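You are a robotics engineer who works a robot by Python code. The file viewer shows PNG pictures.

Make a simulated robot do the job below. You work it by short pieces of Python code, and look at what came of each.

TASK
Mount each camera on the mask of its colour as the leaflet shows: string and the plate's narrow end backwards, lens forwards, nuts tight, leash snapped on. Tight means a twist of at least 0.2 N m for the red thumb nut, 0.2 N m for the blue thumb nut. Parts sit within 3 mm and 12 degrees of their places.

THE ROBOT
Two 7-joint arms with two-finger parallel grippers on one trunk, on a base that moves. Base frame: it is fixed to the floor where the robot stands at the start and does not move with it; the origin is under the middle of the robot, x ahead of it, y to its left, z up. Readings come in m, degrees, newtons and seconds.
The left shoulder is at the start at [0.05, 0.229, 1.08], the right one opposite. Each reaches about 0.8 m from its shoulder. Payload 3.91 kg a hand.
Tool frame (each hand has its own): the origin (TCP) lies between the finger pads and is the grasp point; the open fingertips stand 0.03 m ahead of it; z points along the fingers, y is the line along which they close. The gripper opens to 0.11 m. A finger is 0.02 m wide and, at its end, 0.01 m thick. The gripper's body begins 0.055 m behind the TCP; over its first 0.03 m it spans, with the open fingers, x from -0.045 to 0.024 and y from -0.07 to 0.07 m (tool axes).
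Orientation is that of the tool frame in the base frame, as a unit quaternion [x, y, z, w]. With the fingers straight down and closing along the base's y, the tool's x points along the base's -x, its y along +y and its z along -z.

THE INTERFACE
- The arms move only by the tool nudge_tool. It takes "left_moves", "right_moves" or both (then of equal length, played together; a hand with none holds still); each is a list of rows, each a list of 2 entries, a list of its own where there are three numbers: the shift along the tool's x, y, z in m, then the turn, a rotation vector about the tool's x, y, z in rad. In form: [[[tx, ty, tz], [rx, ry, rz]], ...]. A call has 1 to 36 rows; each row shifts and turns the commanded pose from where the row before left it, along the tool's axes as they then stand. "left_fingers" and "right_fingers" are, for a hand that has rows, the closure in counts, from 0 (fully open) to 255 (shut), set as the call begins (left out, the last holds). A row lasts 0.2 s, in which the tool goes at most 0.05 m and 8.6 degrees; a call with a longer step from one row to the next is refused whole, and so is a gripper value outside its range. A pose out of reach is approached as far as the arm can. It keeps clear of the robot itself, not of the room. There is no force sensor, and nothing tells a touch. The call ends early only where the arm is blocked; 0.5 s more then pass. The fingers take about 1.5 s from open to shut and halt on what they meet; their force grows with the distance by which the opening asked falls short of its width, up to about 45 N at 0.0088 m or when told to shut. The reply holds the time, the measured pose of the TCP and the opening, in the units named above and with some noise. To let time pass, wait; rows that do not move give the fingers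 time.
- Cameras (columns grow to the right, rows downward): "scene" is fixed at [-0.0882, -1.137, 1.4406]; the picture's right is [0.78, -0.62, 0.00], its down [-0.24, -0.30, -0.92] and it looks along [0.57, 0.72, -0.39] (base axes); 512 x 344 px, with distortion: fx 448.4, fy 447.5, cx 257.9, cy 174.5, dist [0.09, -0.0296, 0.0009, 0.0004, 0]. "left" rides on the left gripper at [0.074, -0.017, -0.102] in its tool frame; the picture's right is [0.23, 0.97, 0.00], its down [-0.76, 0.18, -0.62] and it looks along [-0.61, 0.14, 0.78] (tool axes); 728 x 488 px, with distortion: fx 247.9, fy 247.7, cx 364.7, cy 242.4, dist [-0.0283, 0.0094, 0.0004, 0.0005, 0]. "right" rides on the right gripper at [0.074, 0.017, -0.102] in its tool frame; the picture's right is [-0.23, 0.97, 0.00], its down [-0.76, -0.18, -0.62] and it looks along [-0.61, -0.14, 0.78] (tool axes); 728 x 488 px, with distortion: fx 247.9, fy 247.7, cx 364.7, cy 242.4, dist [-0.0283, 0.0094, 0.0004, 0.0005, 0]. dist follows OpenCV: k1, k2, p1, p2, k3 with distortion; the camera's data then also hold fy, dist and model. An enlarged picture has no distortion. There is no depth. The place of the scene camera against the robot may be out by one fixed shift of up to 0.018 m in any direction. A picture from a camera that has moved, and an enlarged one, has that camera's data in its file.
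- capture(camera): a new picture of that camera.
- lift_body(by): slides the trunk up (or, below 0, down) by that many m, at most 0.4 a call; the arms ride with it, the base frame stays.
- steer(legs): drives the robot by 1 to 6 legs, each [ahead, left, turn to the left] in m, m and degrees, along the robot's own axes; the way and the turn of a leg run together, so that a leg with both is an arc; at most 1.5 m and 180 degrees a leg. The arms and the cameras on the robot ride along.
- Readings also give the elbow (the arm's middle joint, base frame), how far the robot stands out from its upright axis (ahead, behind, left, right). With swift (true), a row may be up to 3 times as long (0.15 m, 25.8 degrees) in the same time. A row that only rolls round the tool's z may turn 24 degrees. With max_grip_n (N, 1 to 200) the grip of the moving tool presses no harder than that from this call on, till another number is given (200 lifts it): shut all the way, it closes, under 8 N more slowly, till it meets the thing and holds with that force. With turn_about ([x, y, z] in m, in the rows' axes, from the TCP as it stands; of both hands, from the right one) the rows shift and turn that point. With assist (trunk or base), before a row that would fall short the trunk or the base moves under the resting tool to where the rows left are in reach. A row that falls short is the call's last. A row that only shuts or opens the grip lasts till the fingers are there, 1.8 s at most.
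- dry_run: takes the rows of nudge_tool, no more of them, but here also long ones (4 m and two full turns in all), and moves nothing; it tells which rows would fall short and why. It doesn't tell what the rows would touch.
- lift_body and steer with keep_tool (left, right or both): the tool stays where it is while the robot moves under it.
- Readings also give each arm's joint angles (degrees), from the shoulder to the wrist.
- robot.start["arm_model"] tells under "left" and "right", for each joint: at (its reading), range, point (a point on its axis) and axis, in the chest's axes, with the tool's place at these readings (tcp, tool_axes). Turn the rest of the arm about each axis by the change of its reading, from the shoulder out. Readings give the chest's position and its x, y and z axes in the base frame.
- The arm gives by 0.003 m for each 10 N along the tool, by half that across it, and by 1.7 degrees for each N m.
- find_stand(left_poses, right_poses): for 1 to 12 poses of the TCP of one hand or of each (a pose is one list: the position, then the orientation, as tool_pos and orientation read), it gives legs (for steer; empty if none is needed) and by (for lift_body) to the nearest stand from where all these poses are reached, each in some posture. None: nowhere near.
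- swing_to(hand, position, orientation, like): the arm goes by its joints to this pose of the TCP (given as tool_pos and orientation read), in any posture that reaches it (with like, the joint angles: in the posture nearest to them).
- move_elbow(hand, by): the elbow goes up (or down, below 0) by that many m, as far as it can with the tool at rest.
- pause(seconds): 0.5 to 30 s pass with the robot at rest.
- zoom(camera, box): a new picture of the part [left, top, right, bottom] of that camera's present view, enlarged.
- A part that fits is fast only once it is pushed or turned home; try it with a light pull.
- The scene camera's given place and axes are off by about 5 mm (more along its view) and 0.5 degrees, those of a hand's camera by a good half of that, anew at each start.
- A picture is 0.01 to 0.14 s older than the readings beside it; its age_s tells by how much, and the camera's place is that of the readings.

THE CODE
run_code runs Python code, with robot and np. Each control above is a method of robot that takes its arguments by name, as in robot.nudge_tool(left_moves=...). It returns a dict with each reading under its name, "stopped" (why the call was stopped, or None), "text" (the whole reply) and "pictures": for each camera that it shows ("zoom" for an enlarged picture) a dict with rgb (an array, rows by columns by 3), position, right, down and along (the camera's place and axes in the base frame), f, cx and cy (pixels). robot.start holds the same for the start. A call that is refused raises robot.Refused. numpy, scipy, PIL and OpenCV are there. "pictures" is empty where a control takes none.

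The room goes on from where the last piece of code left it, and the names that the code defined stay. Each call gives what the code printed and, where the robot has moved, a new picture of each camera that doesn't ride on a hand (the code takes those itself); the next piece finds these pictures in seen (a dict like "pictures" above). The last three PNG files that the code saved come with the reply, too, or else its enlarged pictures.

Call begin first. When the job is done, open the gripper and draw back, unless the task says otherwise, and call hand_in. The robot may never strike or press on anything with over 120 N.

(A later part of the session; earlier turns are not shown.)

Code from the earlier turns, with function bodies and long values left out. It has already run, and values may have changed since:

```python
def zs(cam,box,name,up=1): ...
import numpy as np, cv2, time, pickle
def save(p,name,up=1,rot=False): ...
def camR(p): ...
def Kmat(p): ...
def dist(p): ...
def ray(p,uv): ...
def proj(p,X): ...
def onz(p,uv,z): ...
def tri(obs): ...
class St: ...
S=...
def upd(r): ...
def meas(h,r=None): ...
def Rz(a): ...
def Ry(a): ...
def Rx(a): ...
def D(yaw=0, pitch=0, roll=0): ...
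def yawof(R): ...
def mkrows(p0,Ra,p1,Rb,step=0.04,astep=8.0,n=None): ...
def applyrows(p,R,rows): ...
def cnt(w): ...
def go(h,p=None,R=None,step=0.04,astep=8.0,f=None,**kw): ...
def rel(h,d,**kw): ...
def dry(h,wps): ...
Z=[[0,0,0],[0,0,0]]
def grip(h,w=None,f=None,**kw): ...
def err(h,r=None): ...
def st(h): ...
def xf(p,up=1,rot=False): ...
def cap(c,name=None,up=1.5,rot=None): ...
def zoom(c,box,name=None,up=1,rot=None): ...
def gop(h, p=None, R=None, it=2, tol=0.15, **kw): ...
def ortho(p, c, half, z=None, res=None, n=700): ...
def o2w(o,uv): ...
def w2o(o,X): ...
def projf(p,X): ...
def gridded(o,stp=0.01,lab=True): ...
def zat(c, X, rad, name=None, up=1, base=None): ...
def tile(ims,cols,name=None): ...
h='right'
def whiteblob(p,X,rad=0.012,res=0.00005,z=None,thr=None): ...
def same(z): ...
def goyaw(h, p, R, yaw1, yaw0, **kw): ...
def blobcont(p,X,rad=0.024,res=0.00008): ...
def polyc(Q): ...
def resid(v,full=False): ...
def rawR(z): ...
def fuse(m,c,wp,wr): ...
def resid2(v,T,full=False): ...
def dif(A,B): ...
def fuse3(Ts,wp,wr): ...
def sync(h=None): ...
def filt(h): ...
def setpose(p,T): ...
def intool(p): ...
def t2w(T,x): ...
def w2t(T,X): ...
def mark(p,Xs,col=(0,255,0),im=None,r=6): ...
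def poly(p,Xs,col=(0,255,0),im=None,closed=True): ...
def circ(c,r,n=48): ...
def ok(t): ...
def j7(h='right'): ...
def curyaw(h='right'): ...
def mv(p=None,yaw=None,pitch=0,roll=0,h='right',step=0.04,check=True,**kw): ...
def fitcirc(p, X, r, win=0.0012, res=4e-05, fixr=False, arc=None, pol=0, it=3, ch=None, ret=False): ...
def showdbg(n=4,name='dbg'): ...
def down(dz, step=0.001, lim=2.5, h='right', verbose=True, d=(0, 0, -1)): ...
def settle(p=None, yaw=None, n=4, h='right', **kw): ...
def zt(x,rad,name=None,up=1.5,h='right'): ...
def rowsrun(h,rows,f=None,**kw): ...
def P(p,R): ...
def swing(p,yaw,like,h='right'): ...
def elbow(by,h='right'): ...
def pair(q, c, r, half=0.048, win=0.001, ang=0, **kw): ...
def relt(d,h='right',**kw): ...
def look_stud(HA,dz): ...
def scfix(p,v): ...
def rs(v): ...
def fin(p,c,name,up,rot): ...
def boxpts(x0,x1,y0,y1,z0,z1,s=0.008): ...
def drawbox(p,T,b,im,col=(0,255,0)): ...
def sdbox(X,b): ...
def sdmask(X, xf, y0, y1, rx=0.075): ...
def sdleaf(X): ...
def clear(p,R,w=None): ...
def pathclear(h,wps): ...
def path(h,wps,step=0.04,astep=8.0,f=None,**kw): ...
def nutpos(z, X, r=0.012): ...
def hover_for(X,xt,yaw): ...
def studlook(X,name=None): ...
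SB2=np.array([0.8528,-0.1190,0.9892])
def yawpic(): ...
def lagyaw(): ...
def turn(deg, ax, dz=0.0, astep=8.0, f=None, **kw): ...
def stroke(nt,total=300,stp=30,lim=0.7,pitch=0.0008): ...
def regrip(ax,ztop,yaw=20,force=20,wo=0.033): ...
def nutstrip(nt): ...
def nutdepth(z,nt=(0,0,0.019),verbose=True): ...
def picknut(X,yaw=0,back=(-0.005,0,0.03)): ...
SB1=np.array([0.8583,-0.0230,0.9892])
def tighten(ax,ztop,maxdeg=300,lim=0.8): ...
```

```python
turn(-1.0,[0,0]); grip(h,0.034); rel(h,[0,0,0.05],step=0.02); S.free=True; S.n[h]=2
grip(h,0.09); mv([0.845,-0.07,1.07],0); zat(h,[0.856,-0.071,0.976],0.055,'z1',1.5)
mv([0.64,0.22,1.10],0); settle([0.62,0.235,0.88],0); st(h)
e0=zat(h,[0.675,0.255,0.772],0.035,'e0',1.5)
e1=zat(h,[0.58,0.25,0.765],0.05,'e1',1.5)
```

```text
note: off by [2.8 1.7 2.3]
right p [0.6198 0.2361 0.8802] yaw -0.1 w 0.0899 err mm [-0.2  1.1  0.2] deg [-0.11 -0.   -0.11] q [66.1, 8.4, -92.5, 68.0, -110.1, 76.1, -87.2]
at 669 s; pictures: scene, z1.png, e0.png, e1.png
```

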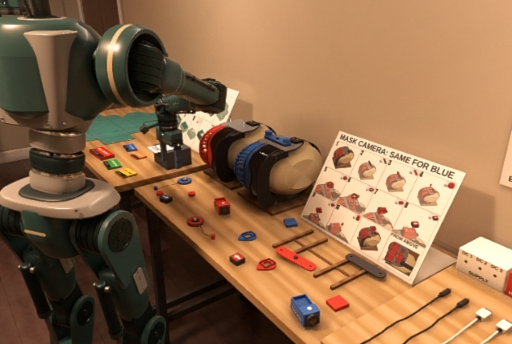

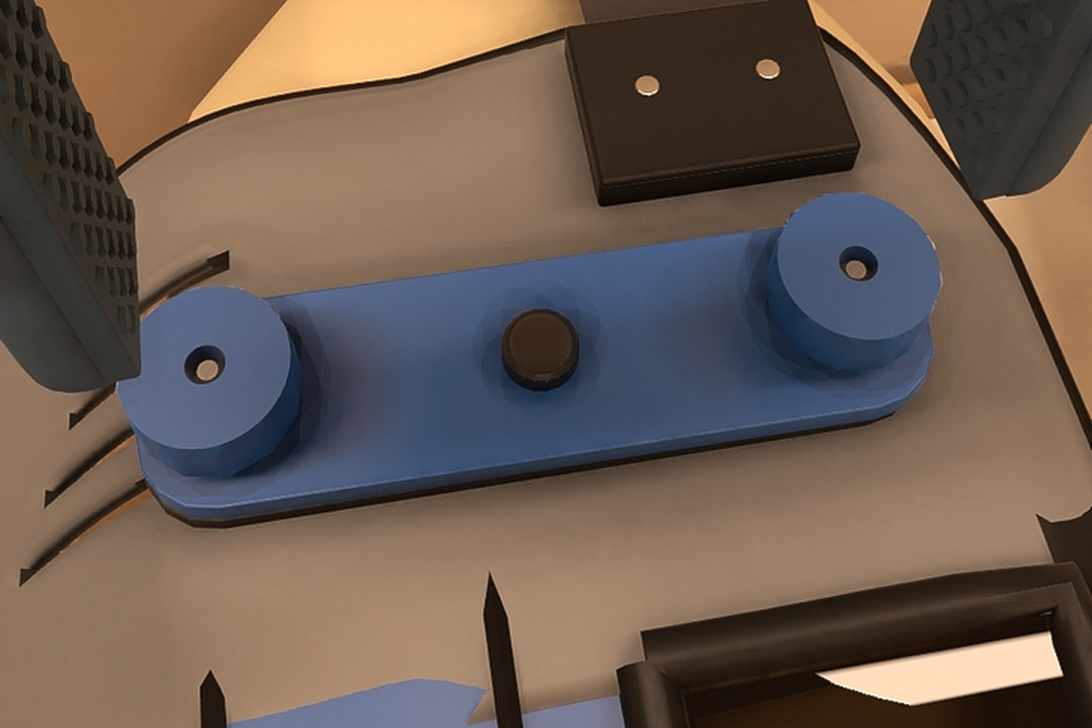

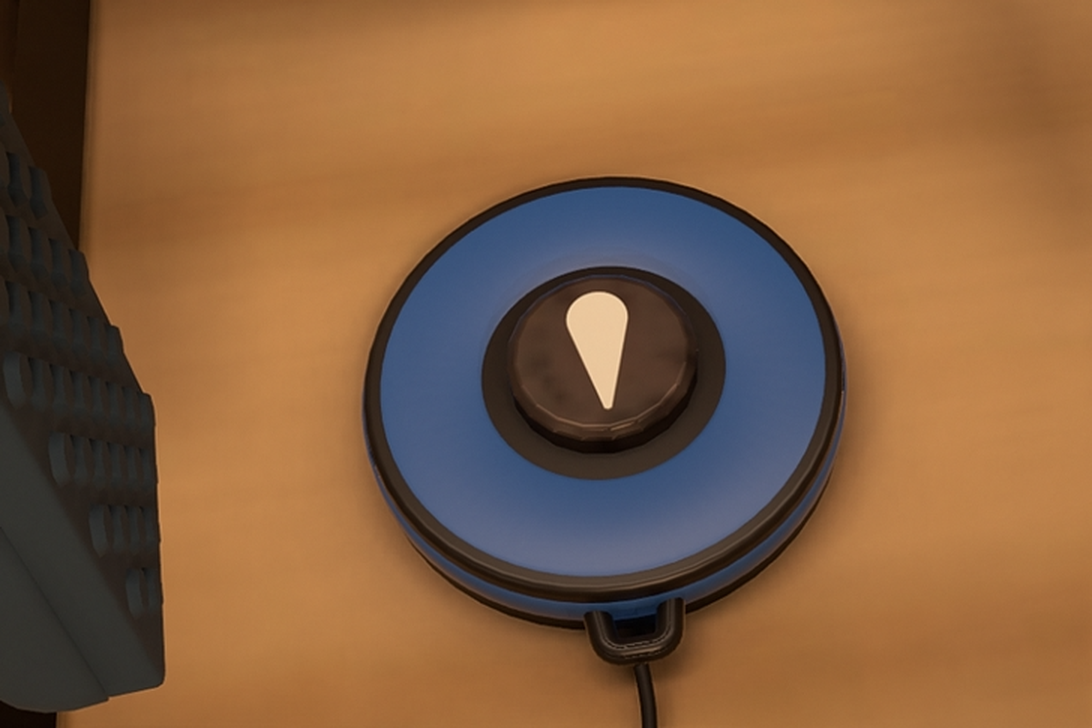

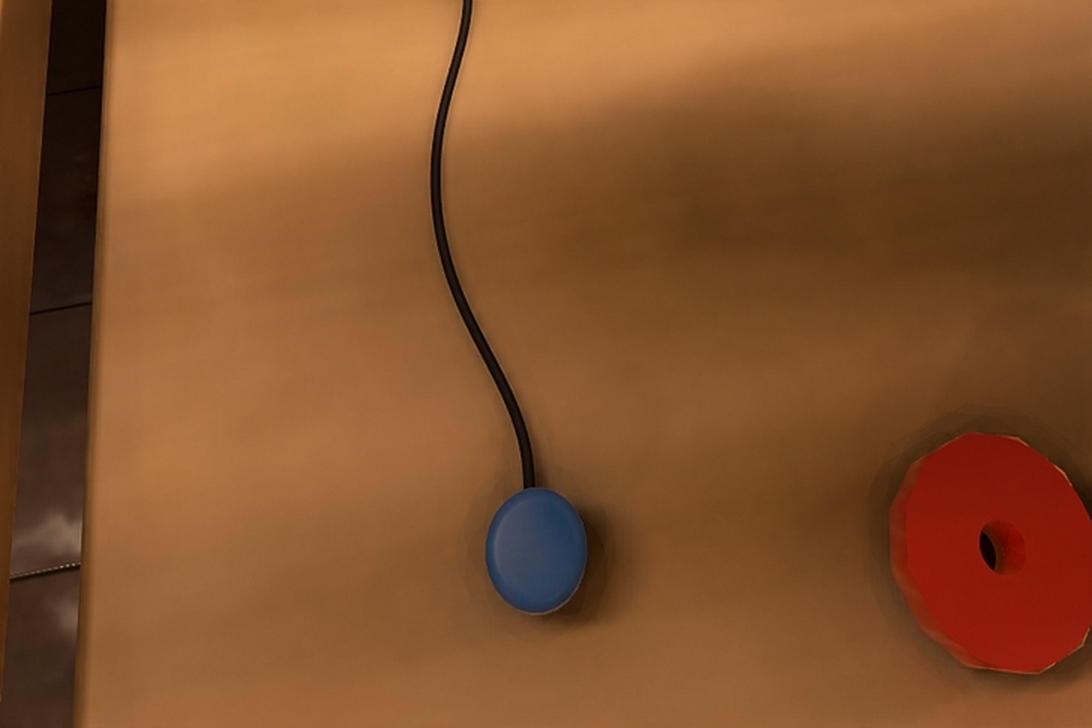

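```python
mv([0.60,0.22,0.86],-60); st(h)
f0=zat(h,[0.675,0.255,0.772],0.035,'f0',1.5)
mv([0.56,0.20,0.86],-100); st(h)
f1=zat(h,[0.555,0.25,0.765],0.03,'f1',1.5)
s1=zat('scene',[0.61,0.25,0.77],0.05,'s1',2)
```

```text
right p [0.6013 0.2199 0.8591] yaw -60.2 w 0.0899 err mm [ 1.08 -0.08 -0.75] deg [ 0.21 -0.01 -0.13] q [59.0, 10.7, -86.9, 73.0, -118.5, 78.6, -25.6]
right p [0.5607 0.1985 0.8615] yaw -100.4 w 0.0899 err mm [ 0.6  -1.29  1.29] deg [ 0.39 -0.31 -0.33] q [53.1, 13.7, -83.2, 84.3, -125.8, 83.7, 20.7]
at 672 s; pictures: scene, f0.png, f1.png, s1.png
```

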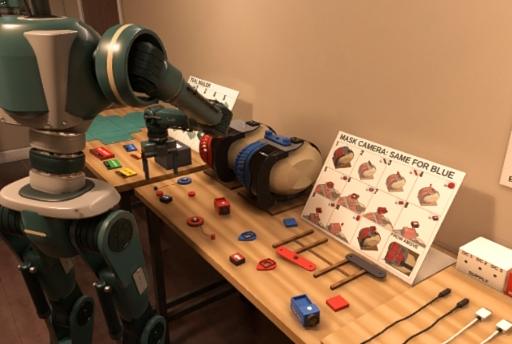

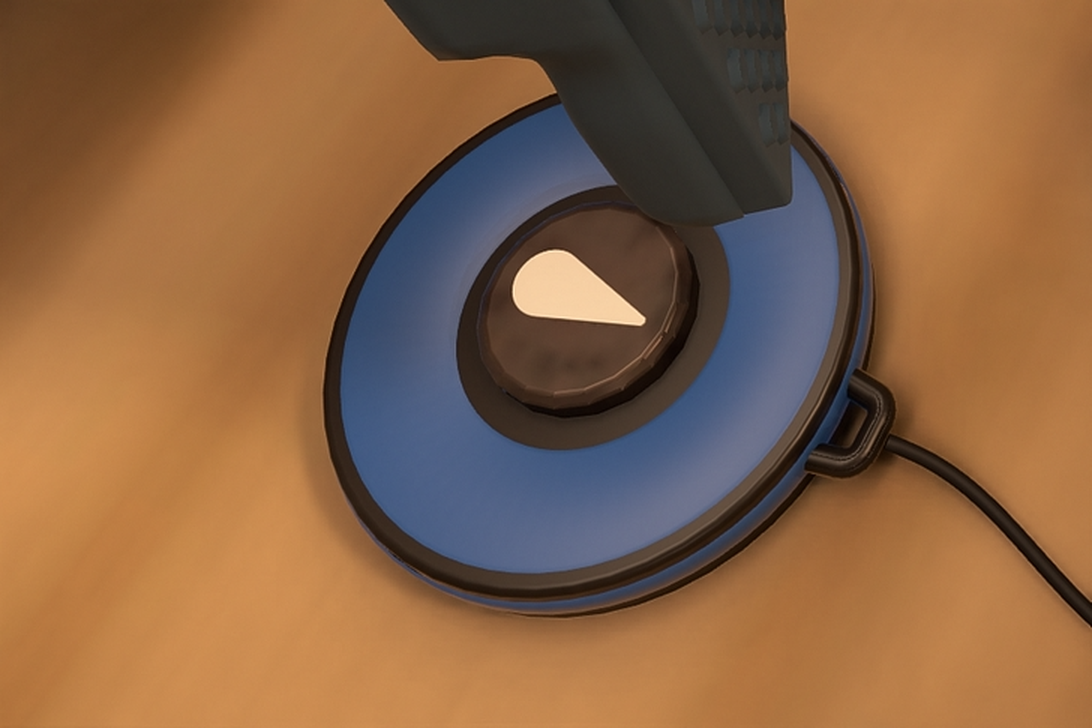

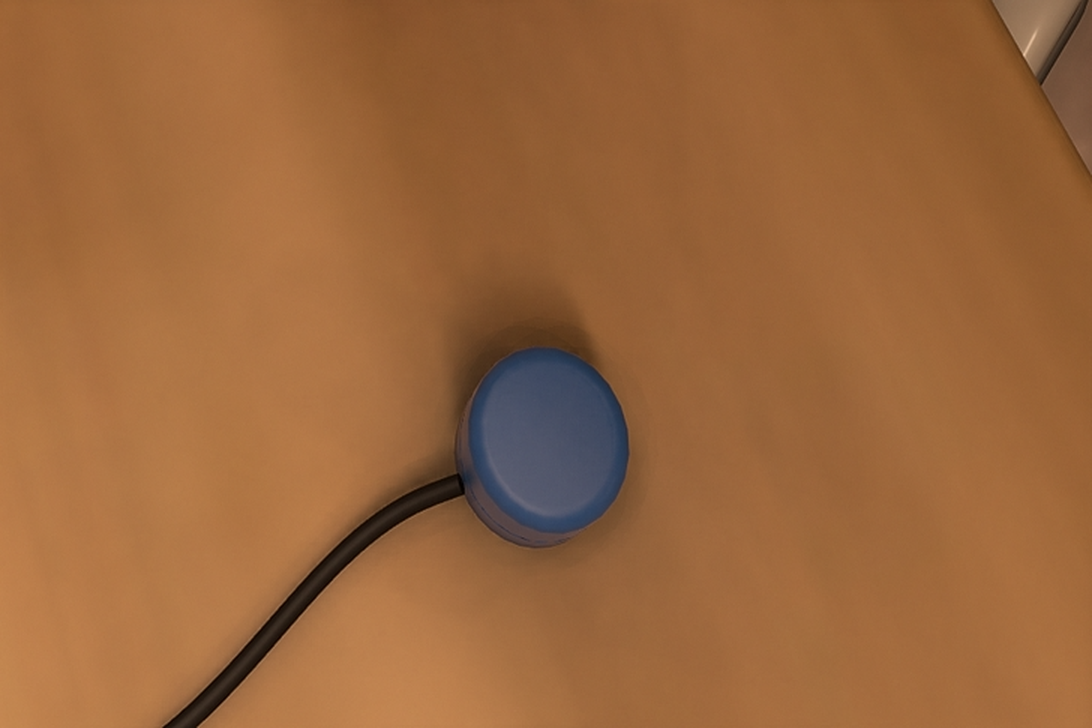

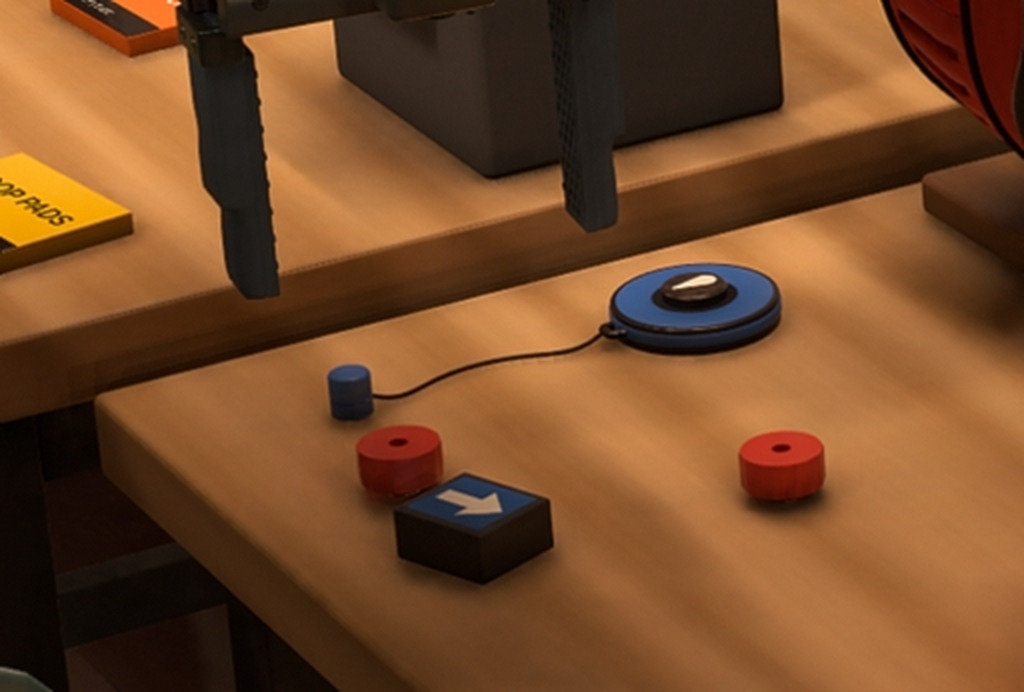

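```python
print(S.last['right_elbow'])
tip,e=tri([(e0,(608,408)),(f0,(645,322))]); print('tip',tip,e*1000)
eye,e=tri([(e0,(641,664)),(f0,(888,442))]); print('eye',eye,e*1000)
for zz in (0.768,0.770,0.772):
    c=onz(e0,(604,374),zz)
    print(zz,[ (np.round(a[0],4),round(a[1]*1000,2),a[2]) for a in [fitcirc(p,c,0.0125,win=0.0025,pol=1,ch=[0,0,1]) for p in (e0,f0)]])
    print(zz,[ (np.round(a[0],4),round(a[1]*1000,2),a[2]) for a in [fitcirc(p,c,0.0235,win=0.0025,pol=-1,ch=[-1,0,1]) for p in (e0,f0)]])
cp,e=tri([(e1,(535,548)),(f1,(549,440)),(s1,(349,372))]); print('cap',cp,e*1000,fitcirc(f1,cp,0.0065))
at,e=tri([(f1,(462,484)),(s1,(373,396))]); print('att',at,e*1000)
pts=[onz(e1,u,0.763) for u in [(467,0),(455,70),(438,140),(437,210),(455,290),(495,370),(522,430),(530,488)]]; print(np.round(pts,3)); print(sum(np.linalg.norm(np.diff(pts,axis=0),axis=1)),np.linalg.norm(pts[0]-eye))
c=onz(e0,(604,374),0.770)
save(gridded(ortho(e0,c,0.04,n=800),0.005),'o.png')
```

```text
[0.5968, -0.0964, 1.091]
tip [0.6672 0.2494 0.7732] [0.154 0.154]
eye [0.642  0.2508 0.7641] [0.0752 0.0752]
0.768 [(array([0.6749, 0.249 , 0.768 ]), np.float64(13.56), np.float64(1.0)), (array([0.6753, 0.2487, 0.768 ]), np.float64(13.58), np.float64(0.9166666666666666))]
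0.768 [(array([0.675, 0.249, 0.768]), np.float64(24.66), np.float64(1.0)), (array([0.6753, 0.2487, 0.768 ]), np.float64(24.69), np.float64(0.8583333333333333))]
0.77 [(array([0.6738, 0.2491, 0.77  ]), np.float64(13.44), np.float64(1.0)), (array([0.6743, 0.2491, 0.77  ]), np.float64(13.44), np.float64(0.9166666666666666))]
0.77 [(array([0.6738, 0.2491, 0.77  ]), np.float64(24.43), np.float64(1.0)), (array([0.6743, 0.2491, 0.77  ]), np.float64(24.44), np.float64(0.8583333333333333))]
0.772 [(array([0.6726, 0.2491, 0.772 ]), np.float64(13.31), np.float64(1.0)), (array([0.6733, 0.2496, 0.772 ]), np.float64(13.3), np.float64(0.9166666666666666))]
0.772 [(array([0.6726, 0.2491, 0.772 ]), np.float64(24.2), np.float64(1.0)), (array([0.6733, 0.2495, 0.772 ]), np.float64(24.19), np.float64(0.8666666666666667))]
cap [0.5587 0.2558 0.7738] [0.1626 0.1012 0.1438] (array([0.5588, 0.2557, 0.7738]), np.float64(0.006370083973657731), np.float64(0.975))
att [0.5654 0.2552 0.7641] [0.1843 0.1843]
[[0.634 0.252 0.763]
 [0.623 0.255 0.763]
 [0.613 0.26  0.763]
 [0.603 0.262 0.763]
 [0.592 0.261 0.763]
 [0.58  0.257 0.763]
 [0.572 0.255 0.763]
 [0.566 0.255 0.763]]
0.07124997568573264 0.007896262278560091
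at 672 s; pictures: o.png
```

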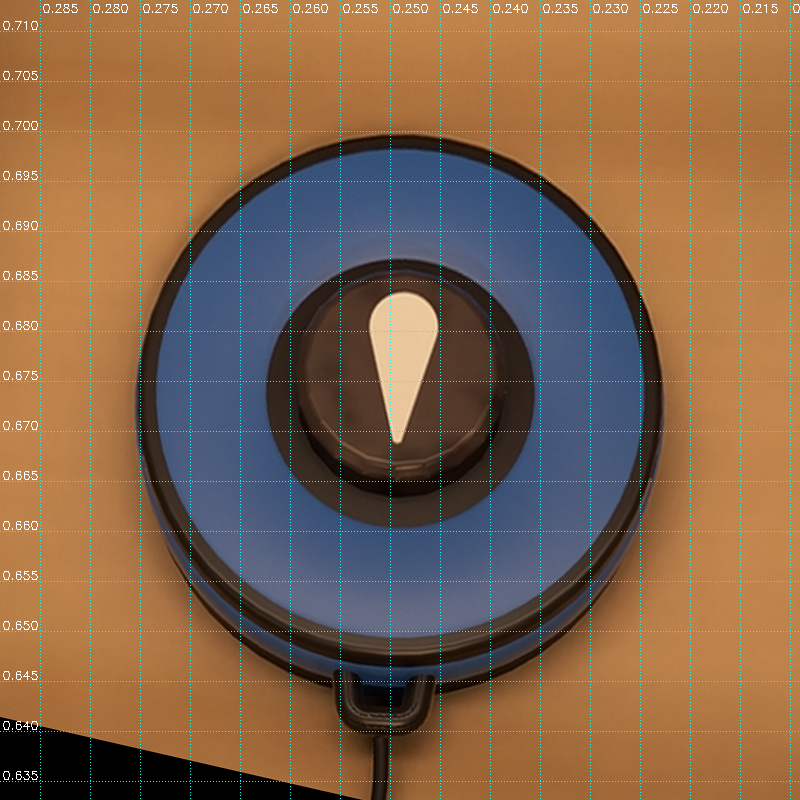

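```python
for p,w in [([0.6745,0.249,0.791],0.064),([0.665,0.265,0.802],0.025),([0.625,0.235,0.791],0.064),([0.61,0.24,0.802],0.025),([0.5588,0.2557,0.793],0.025)]:
    print(p,' '.join('%d:%.0f%s'%(y,1000*clear(np.array(p),D(y),w)[0],clear(np.array(p),D(y),w)[1][:2]) for y in range(80,-281,-20)))
d0=S.pics['d0']
print('rednutA',onz(d0,(385,641),0.775),'rednutB',onz(d0,(500,468),0.775),'bluebatt',onz(d0,(483,622),0.776))
elbow(0.08)
```

```text
[0.6745, 0.249, 0.791] 80:-13re 60:-12re 40:-3re 20:10re 0:15re -20:10re -40:-3re -60:-12re -80:-13re -100:-13re -120:-13re -140:-32re -160:-46re -180:-39re -200:-33re -220:-16re -240:-13re -260:-13re -280:-13re
[0.665, 0.265, 0.802] 80:-3re 60:-3re 40:6re 20:8lb 0:11lb -20:8lb -40:6re -60:-3re -80:-3re -100:-3re -120:-3re -140:-20re -160:-37re -180:-29re -200:-24re -220:-7re -240:-3re -260:-3re -280:-3re
[0.625, 0.235, 0.791] 80:37re 60:37re 40:35lt 20:30lt 0:30lt -20:30lt -40:35lt -60:37re -80:29lb -100:31lb -120:26re -140:9re -160:3re -180:11re -200:16re -220:33re -240:37re -260:37re -280:37re
[0.61, 0.24, 0.802] 80:52re 60:51lt 40:45lt 20:43lt 0:35lb -20:39lb -40:35lb -60:48lb -80:41lb -100:41lb -120:41re -140:24re -160:18re -180:26re -200:31re -220:35lb -240:48lb -260:52re -280:52re
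[0.5588, 0.2557, 0.793] 80:44lt 60:35lt 40:30lt 20:27lt 0:29lt -20:27lt -40:30lt -60:35lt -80:44lt -100:39lb -120:35lt -140:30lt -160:27lt -180:29lt -200:27lt -220:30lt -240:35lt -260:44lt -280:44lt
rednutA [0.5445 0.199  0.775 ] rednutB [0.6295 0.1236 0.775 ] bluebatt [0.5417 0.1461 0.776 ]
elbow [0.6298, -0.0651, 1.1728] [71.5, 11.8, -107.9, 84.4, -107.7, 67.3, 29.2]
at 673 s; pictures: scene
```

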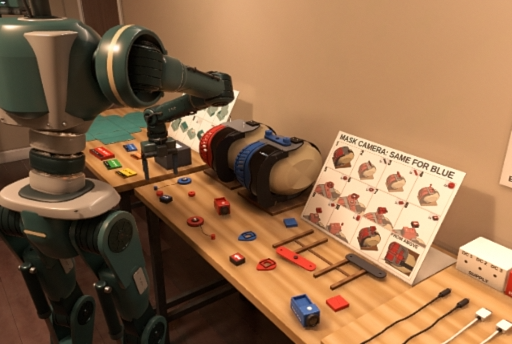

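```python
def diskpos(z,X,red=False):
    ch=[1,0,-0.5] if red else [-1,0,1]
    a=fitcirc(z,X,0.0245,win=0.003,pol=-1,ch=ch); o=z['position']; Xs=o+(a[0]-o)*0.02455/a[1]
    print('disk',(a[0]*1000).round(2),'by size',(Xs*1000).round(2),'q %.2f'%a[2]); return a[0],Xs
def drop_dir(z,c):
    # the pointer on the knob: centroid and direction (degrees about +z)
    o=ortho(z,c,0.0095,res=0.00005); g=cv2.GaussianBlur(o['rgb'][...,1].astype(np.float32),(0,0),1.5)
    yy,xx=np.mgrid[:o['H'],:o['W']]; g[(yy-o['H']/2)**2+(xx-o['W']/2)**2>(0.0092/0.00005)**2]=0
    t=(np.percentile(g,97)+np.percentile(g,55))/2
    n,lab,stt,cen=cv2.connectedComponentsWithStats((g>t).astype(np.uint8)); k=1+np.argmax(stt[1:,4]); v,u=np.nonzero(lab==k)
    Pw=np.stack([-(v-v.mean()),-(u-u.mean())],1); w,V=np.linalg.eigh(Pw.T@Pw); d=V[:,1]
    if np.mean((Pw@d)**3)<0: d=-d
    S.dbg.append(cv2.resize(o['rgb'],(300,300))); return o2w(o,cen[k]),np.degrees(np.arctan2(d[1],d[0])),stt[k,4]*0.0025
mv([0.62,0.235,0.88],0); grip(h,0.064); settle([0.6745,0.249,0.83],0); st(h)
z=zat(h,[0.6745,0.249,0.769],0.035,'z1',1.5); A,B=diskpos(z,[0.6745,0.249,0.769]); print(drop_dir(z,[A[0],A[1],0.7732]))
mv([A[0],A[1],0.80],0,step=0.015); lag=down(0.008,step=0.002,lim=2.5)
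print(grip(h,0.0,max_grip_n=25)); rowsrun(h,[Z,Z]); st(h)
rel(h,[0,0,0.003],step=0.002); S.free=True
z=zt([0,0,0.023],0.035,'z2'); q=intool(z); DT=diskpos(q,[0,0,0.023])[1]
```

```text
right p [0.6745 0.2489 0.8301] yaw -0.1 w 0.064 err mm [ 0.  -0.1  0.1] deg [ 0.11  0.   -0.11] q [68.5, -1.8, -106.8, 39.9, -92.2, 63.4, -104.5]
disk [673.28 248.59 769.  ] by size [673.57 248.51 768.31] q 1.00
(array([0.6747, 0.2485, 0.7732]), np.float64(176.68854613762875), np.float64(62.09))
z:lag 798.0:1.2 796.0:-0.4 794.0:0.1 792.0:0.7 | err [-0.4  1.5  0.7] [ 0.1   0.11 -0.1 ]
0.052
right p [0.6732 0.2504 0.7927] yaw -0.1 w 0.052 err mm [-0.43  1.61  0.72] deg [ 0.1   0.11 -0.1 ] q [62.7, -8.3, -106.2, 24.9, -91.4, 60.6, -112.5]
disk [-0.13  0.01 23.  ] by size [-0.13  0.01 23.01] q 1.00
at 688 s; pictures: scene, z1.png, z2.png
```

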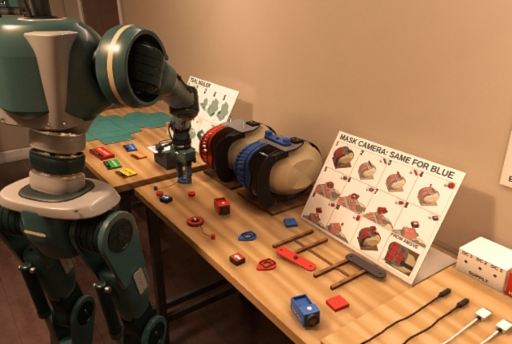

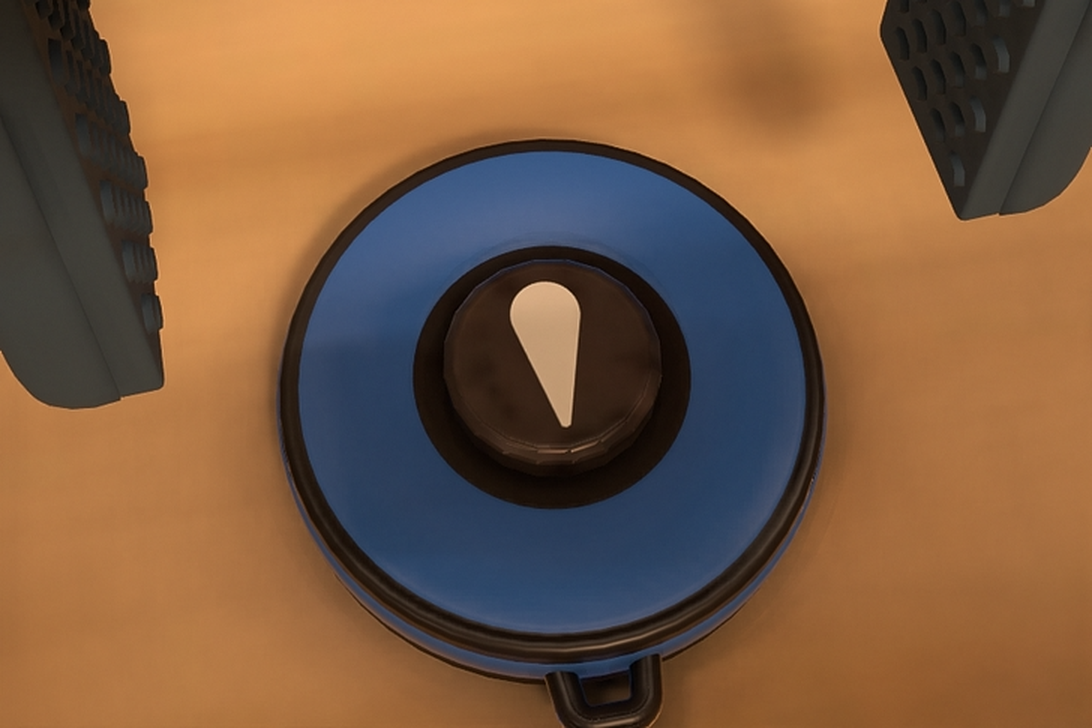

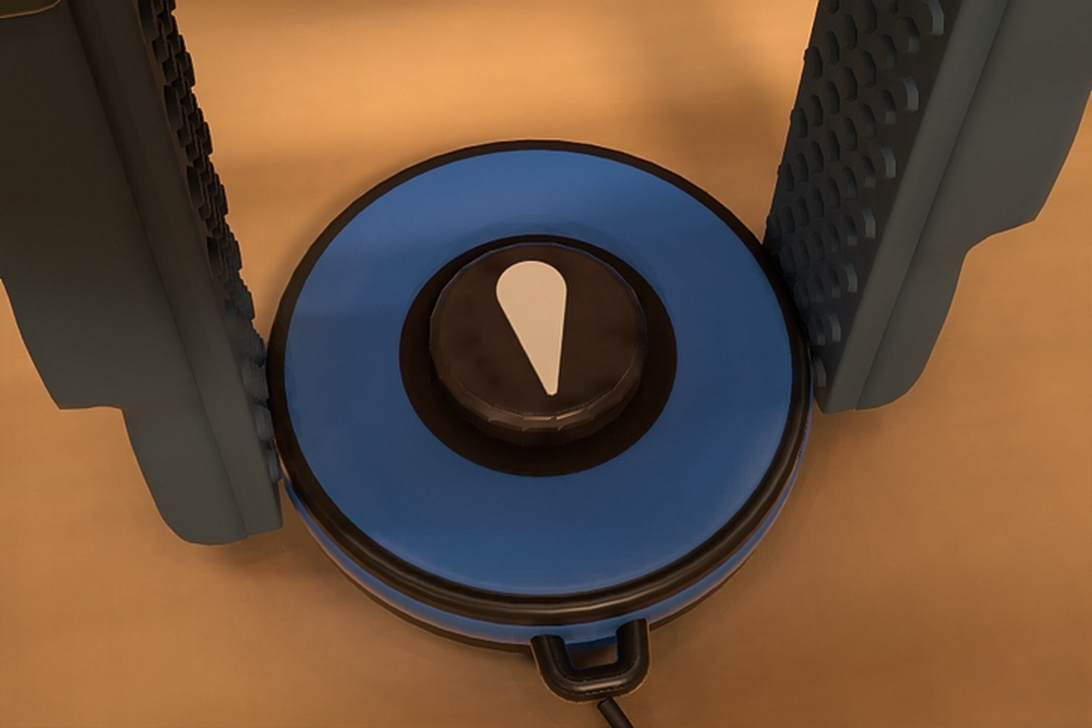

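```python
mv([0.655,0.232,0.795],20,step=0.004); a=zat(h,[0.60,0.24,0.765],0.06,None,1)
mv([0.630,0.222,0.795],25,step=0.004); b=zat(h,[0.59,0.235,0.765],0.06,None,1); tile([a,b],2,'z1')
zat('scene',[0.60,0.24,0.77],0.05,'s1',2)
```

```text
at 691 s; pictures: scene, z1.png, s1.png
```

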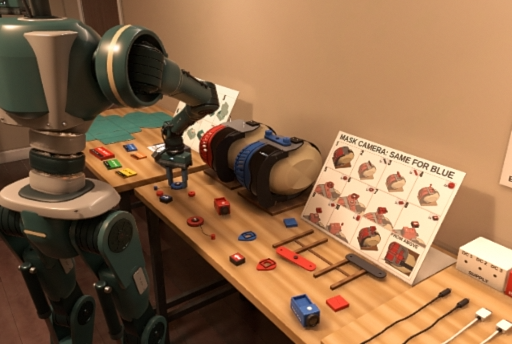

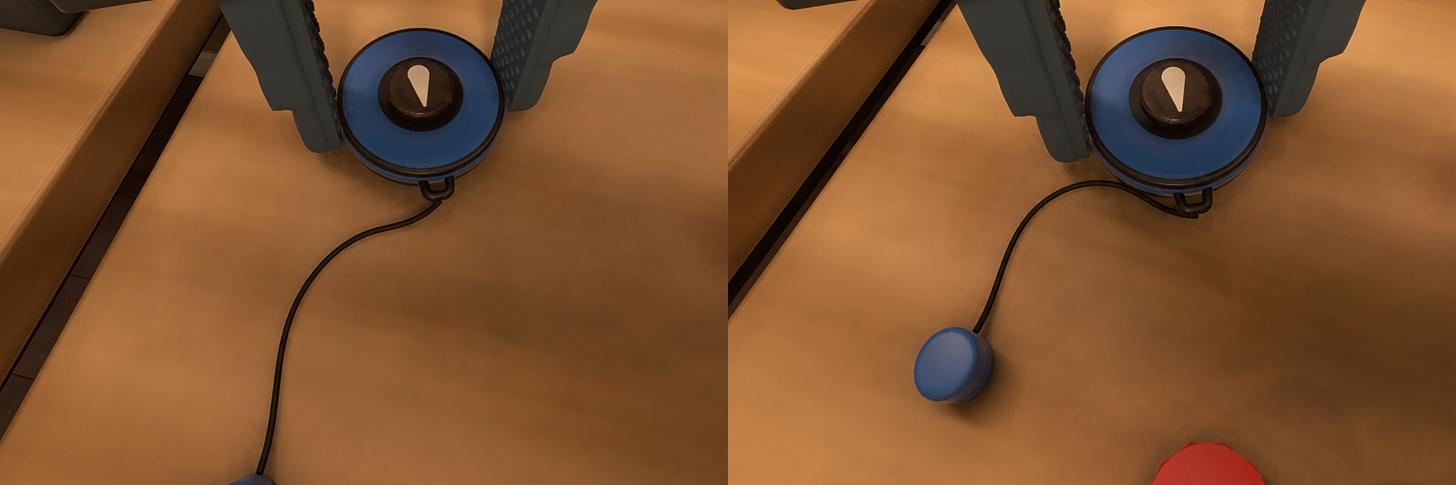

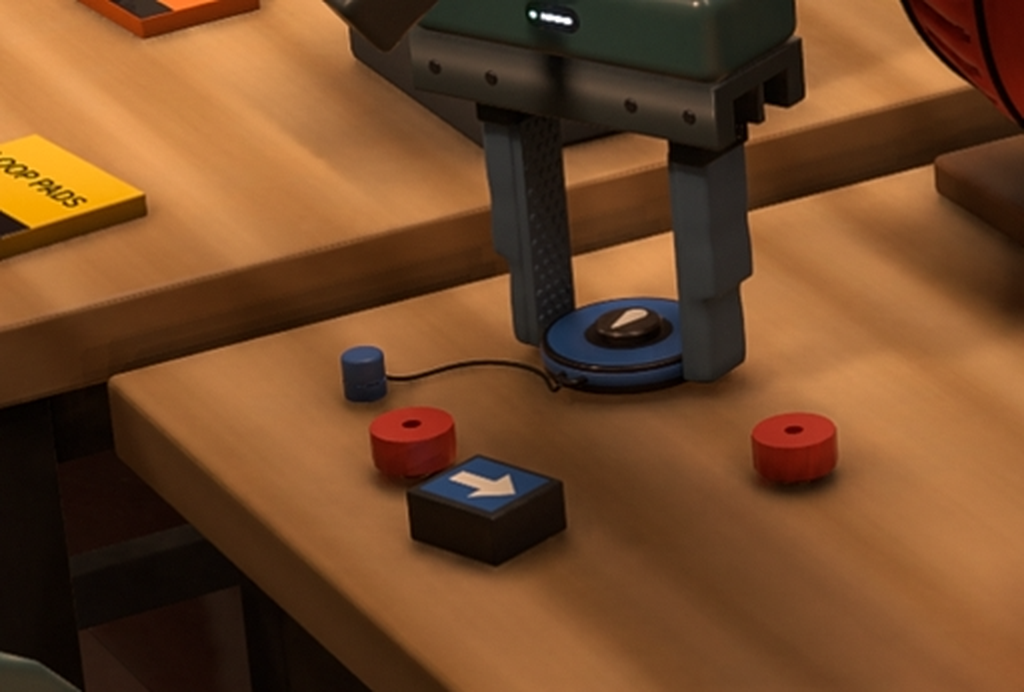

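```python
mv([0.638,0.224,0.795],25,step=0.004); lag=down(0.006,lim=1.5); rel(h,[0,0,0.001]); grip(h,0.062); rel(h,[0,0,0.05],step=0.02); S.free=True; S.n[h]=2
z=zat(h,[0.61,0.235,0.765],0.06,'z1',1.5); DK=diskpos(z,[0.638,0.224,0.769])[0]; print(drop_dir(z,[DK[0],DK[1],0.7732]))
mv([0.56,0.25,0.86],0); grip(h,0.026); mv([0.5588,0.2557,0.86],-185); settle([0.5588,0.2557,0.825],-185); st(h)
z=zat(h,[0.5588,0.2557,0.77],0.02,'z2',1.5); a=fitcirc(z,[0.5588,0.2557,0.7735],0.0064,win=0.002); print(a); showdbg(1)
```

```text
z:lag 793.9:-0.9 792.9:-0.5 791.9:-0.6 790.9:0.3 789.9:1.3 788.9:2.3 | err [-0.8  1.   2.3] [ 0.02 -0.1  -0.27]
disk [638.59 225.15 769.  ] by size [638.56 225.15 769.08] q 1.00
(array([0.64  , 0.2257, 0.7732]), np.float64(-158.74288408611434), np.float64(62.7675))
right p [0.559  0.2557 0.8241] yaw 175.1 w 0.026 err mm [ 0.2  0.  -0.9] deg [-0.24 -0.22  0.07] q [62.3, 0.3, -100.2, 62.7, -111.4, 69.3, 103.8]
(array([0.5577, 0.255 , 0.7735]), np.float64(0.005776270379248778), np.float64(0.5916666666666667))
at 708 s; pictures: scene, z1.png, z2.png, dbg.png
```

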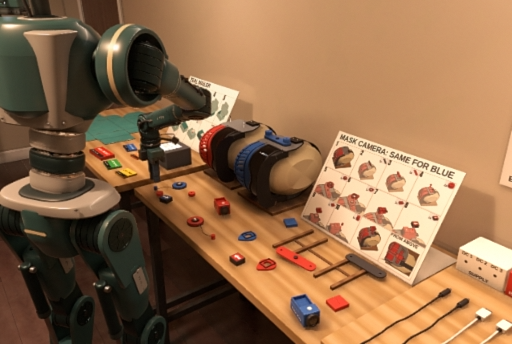

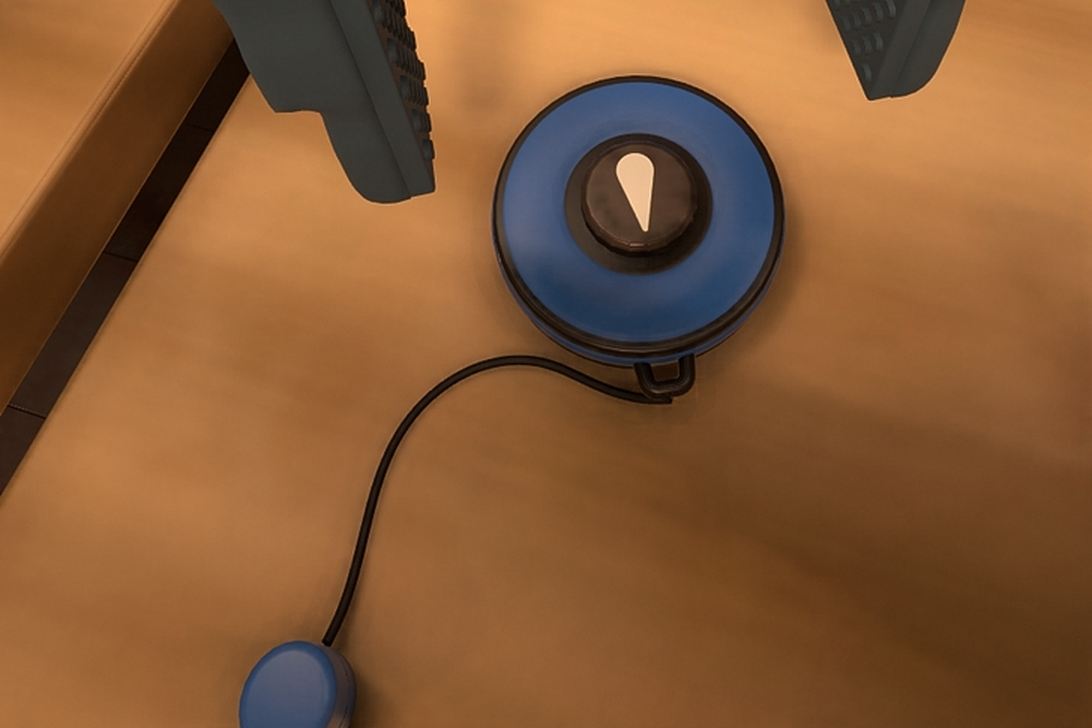

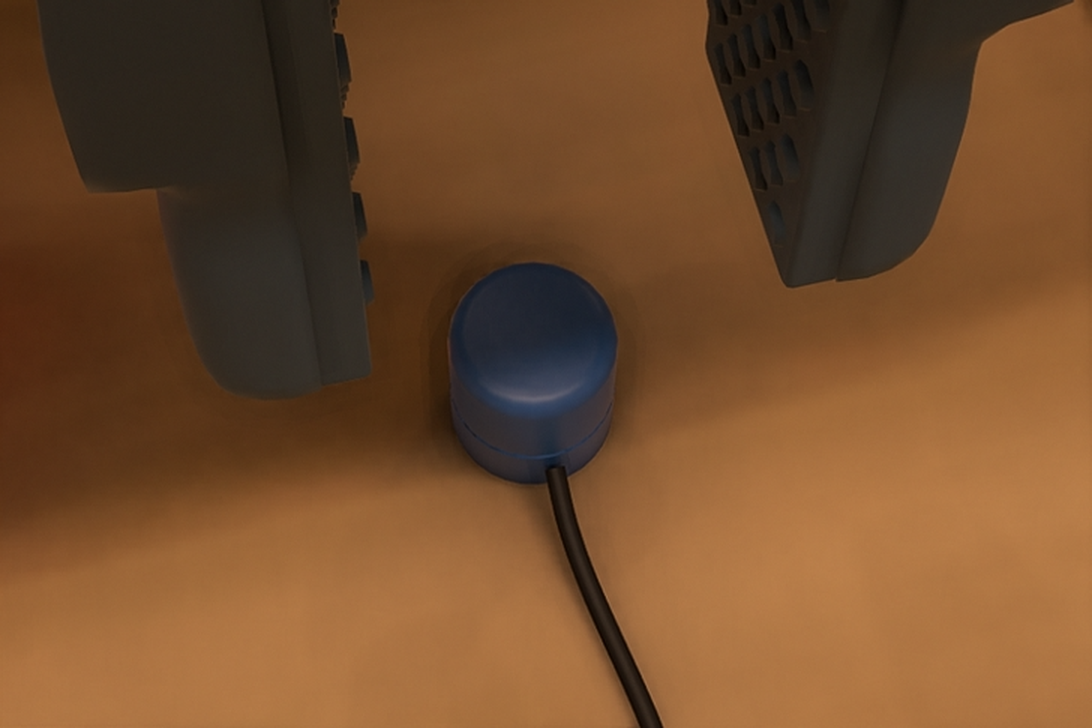

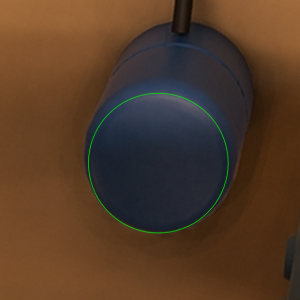

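```python
def cappos(z,Xb,sgn=1):
    # Xb: bottom centre; sgn=1 when +z is up in this frame, -1 in the tool frame
    Xb=np.array(Xb,float); v=z['position']-Xb; a0=np.degrees(np.arctan2(v[1],v[0]))
    b=fitcirc(z,Xb,0.0065,win=0.002,fixr=True,arc=(a0-70,a0+70))
    t=fitcirc(z,Xb+[0,0,sgn*0.0129],0.0064,win=0.002,fixr=True,arc=(a0+105,a0+255))
    print('cap bottom',(b[0]*1000).round(2),'q %.2f'%b[2],'top',(t[0]*1000).round(2),'q %.2f'%t[2]); return b[0],t[0]
b,t=cappos(z,[0.558,0.2555,0.76]); showdbg(2); CP=(b+t)/2
mv([CP[0],CP[1],0.802],-185,step=0.015); down(0.006,step=0.002)
print(grip(h,0.0,max_grip_n=12)); rowsrun(h,[Z,Z]); st(h)
rel(h,[0,0,0.022],step=0.005); S.free=True
z=zt([0,0,0.028],0.02,'z1'); b,t=cappos(intool(z),[0,0,0.036],-1); CT=(b+t)/2; showdbg(4)
```

```text
cap bottom [557.77 255.01 760.  ] q 0.91 top [558.11 254.89 772.9 ] q 0.99
z:lag 800.1:0.7 798.1:-0.0 796.1:-0.5 | err [ 1.  -0.3 -0.5] [-0.1  -0.09 -0.04]
0.0114
right p [0.5587 0.255  0.7957] yaw 175.0 w 0.0114 err mm [ 0.91 -0.16 -0.4 ] deg [-0.1  -0.09 -0.04] q [59.3, -1.6, -101.1, 57.1, -112.2, 66.2, 101.5]
cap bottom [-0.12  0.01 36.  ] q 0.71 top [ 0.11  0.07 23.1 ] q 0.76
at 714 s; pictures: scene, z1.png, dbg.png
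```

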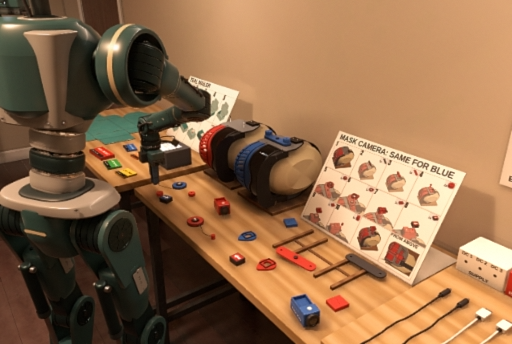

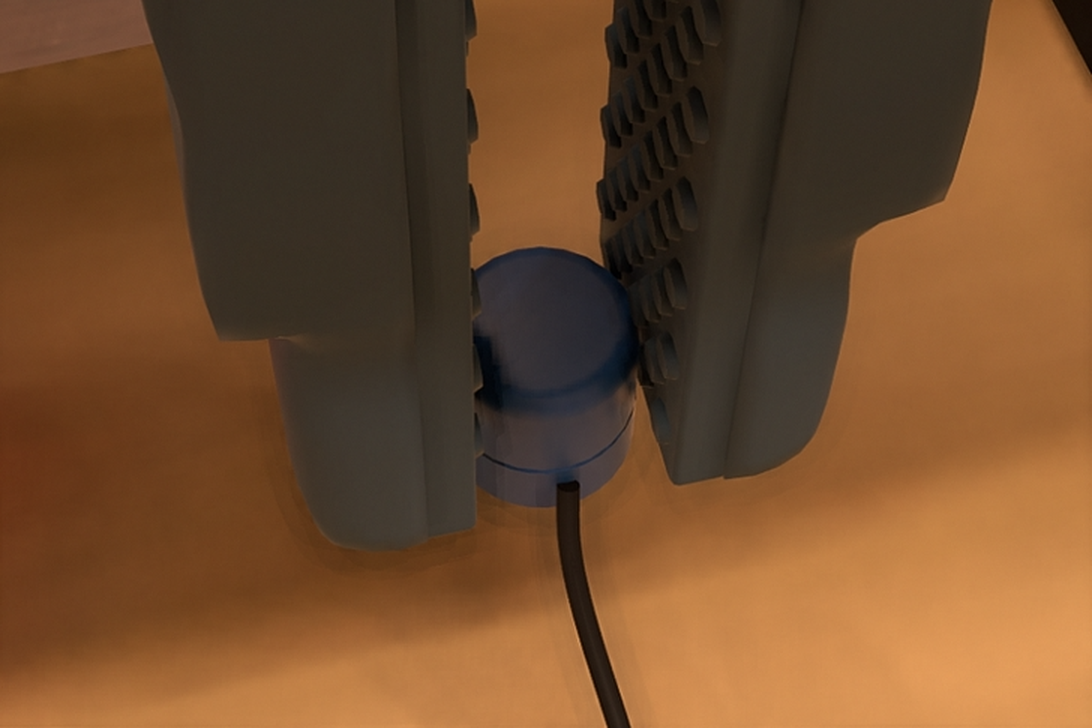

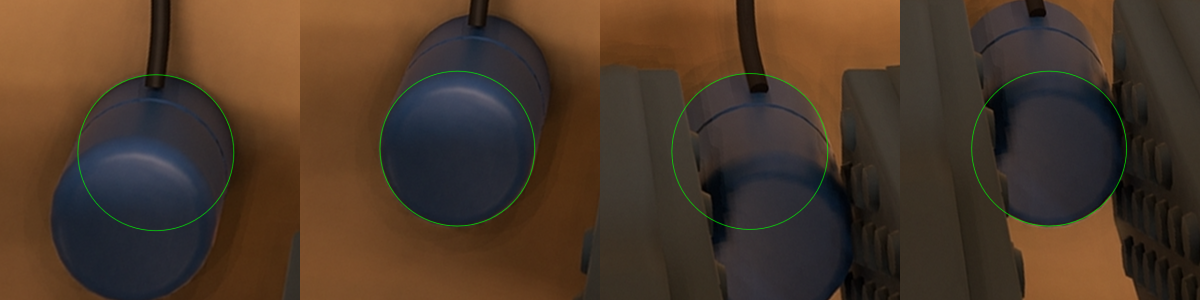

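```python
DK=np.array([0.6388,0.2249,0.769]); a=np.radians(146); CPt=DK+0.018*np.array([np.cos(a),np.sin(a),0])
mv([0.595,0.25,0.83],-185,step=0.006); mv([0.60,0.248,0.83],-34,step=0.006); mv([CPt[0],CPt[1],0.815],-34,step=0.005); st(h)
z=zt([0.01,0,0.04],0.045,'z1'); save(poly(z,circ(CPt,0.0065),im=poly(z,circ(DK,0.0245))),'z1.png'); print(diskpos(z,DK))
zat('scene',[0.61,0.235,0.775],0.05,'s1',2)
```

```text
right p [0.6237 0.235  0.8152] yaw -34.0 w 0.0114 err mm [-0.16  0.03  0.18] deg [-0.28 -0.23  0.03] q [67.0, 2.7, -107.8, 55.7, -100.3, 62.4, -56.7]
disk [639.12 224.04 769.  ] by size [637.9  225.3  771.83] q 0.38
(array([0.6391, 0.224 , 0.769 ]), array([0.6379, 0.2253, 0.7718]))
at 722 s; pictures: scene, z1.png, s1.png
```

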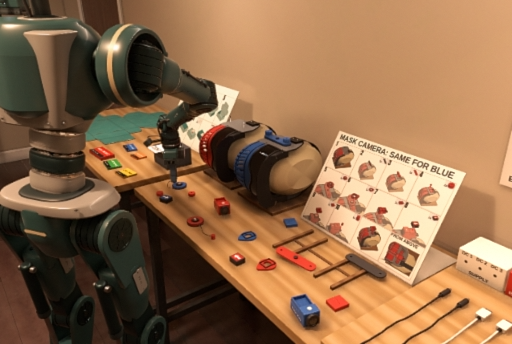

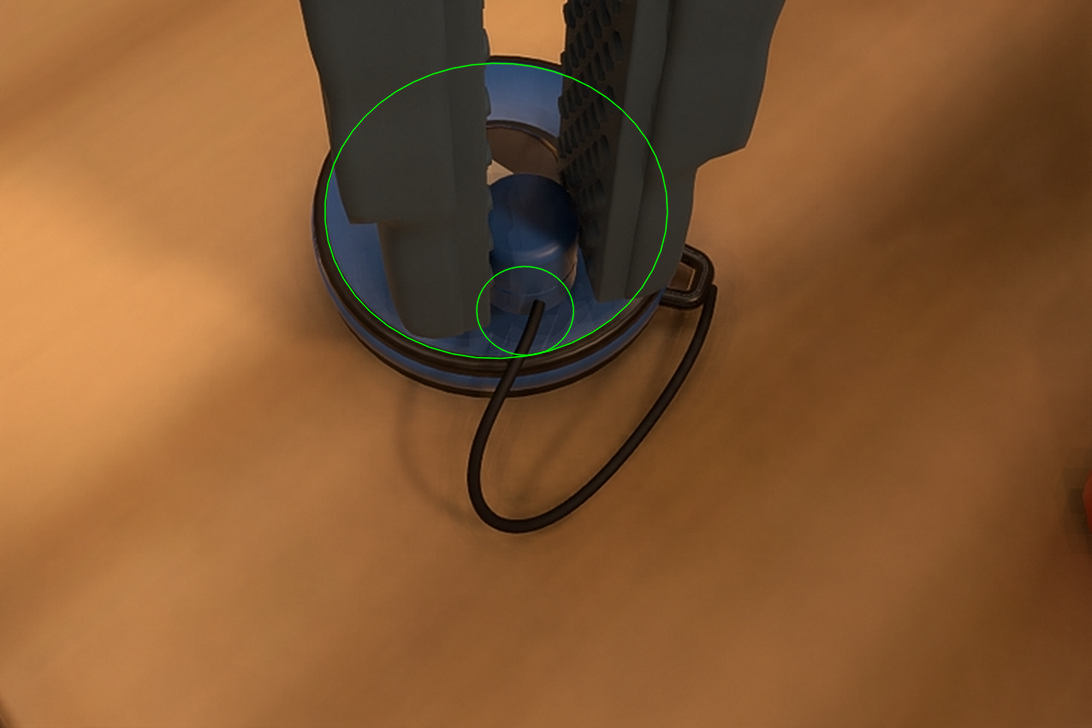

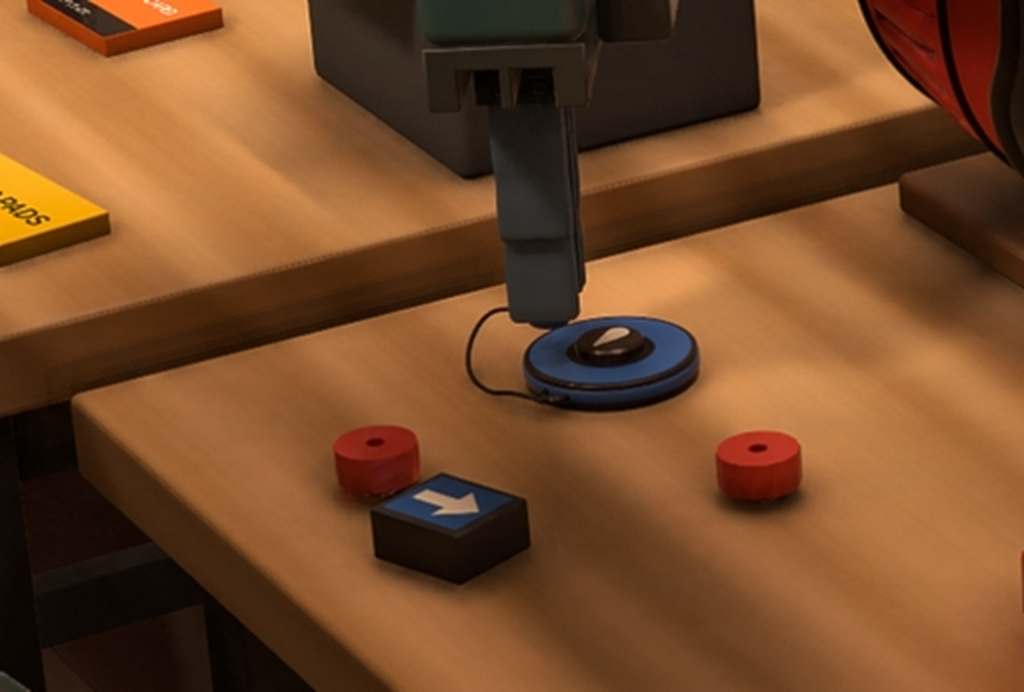

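```python
relt([-0.0005,0,0]); lag=down(0.014,lim=1.3); rel(h,[0,0,max(0,lag-0.8)/1000]); grip(h,0.02,max_grip_n=6); rowsrun(h,[Z,Z]); rel(h,[0,0,0.03],step=0.006); S.free=True
grip(h,0.066); z=zat(h,DK,0.045,'z1',1.5); zat('scene',[0.62,0.235,0.775],0.05,'s1',2)
```

```text
z:lag 814.1:0.9 813.1:1.0 812.1:0.5 811.1:0.4 810.1:0.8 809.1:1.4 | err [0.4 0.5 1.4] [-0.26 -0.21  0.02]
at 729 s; pictures: scene, z1.png, s1.png
```

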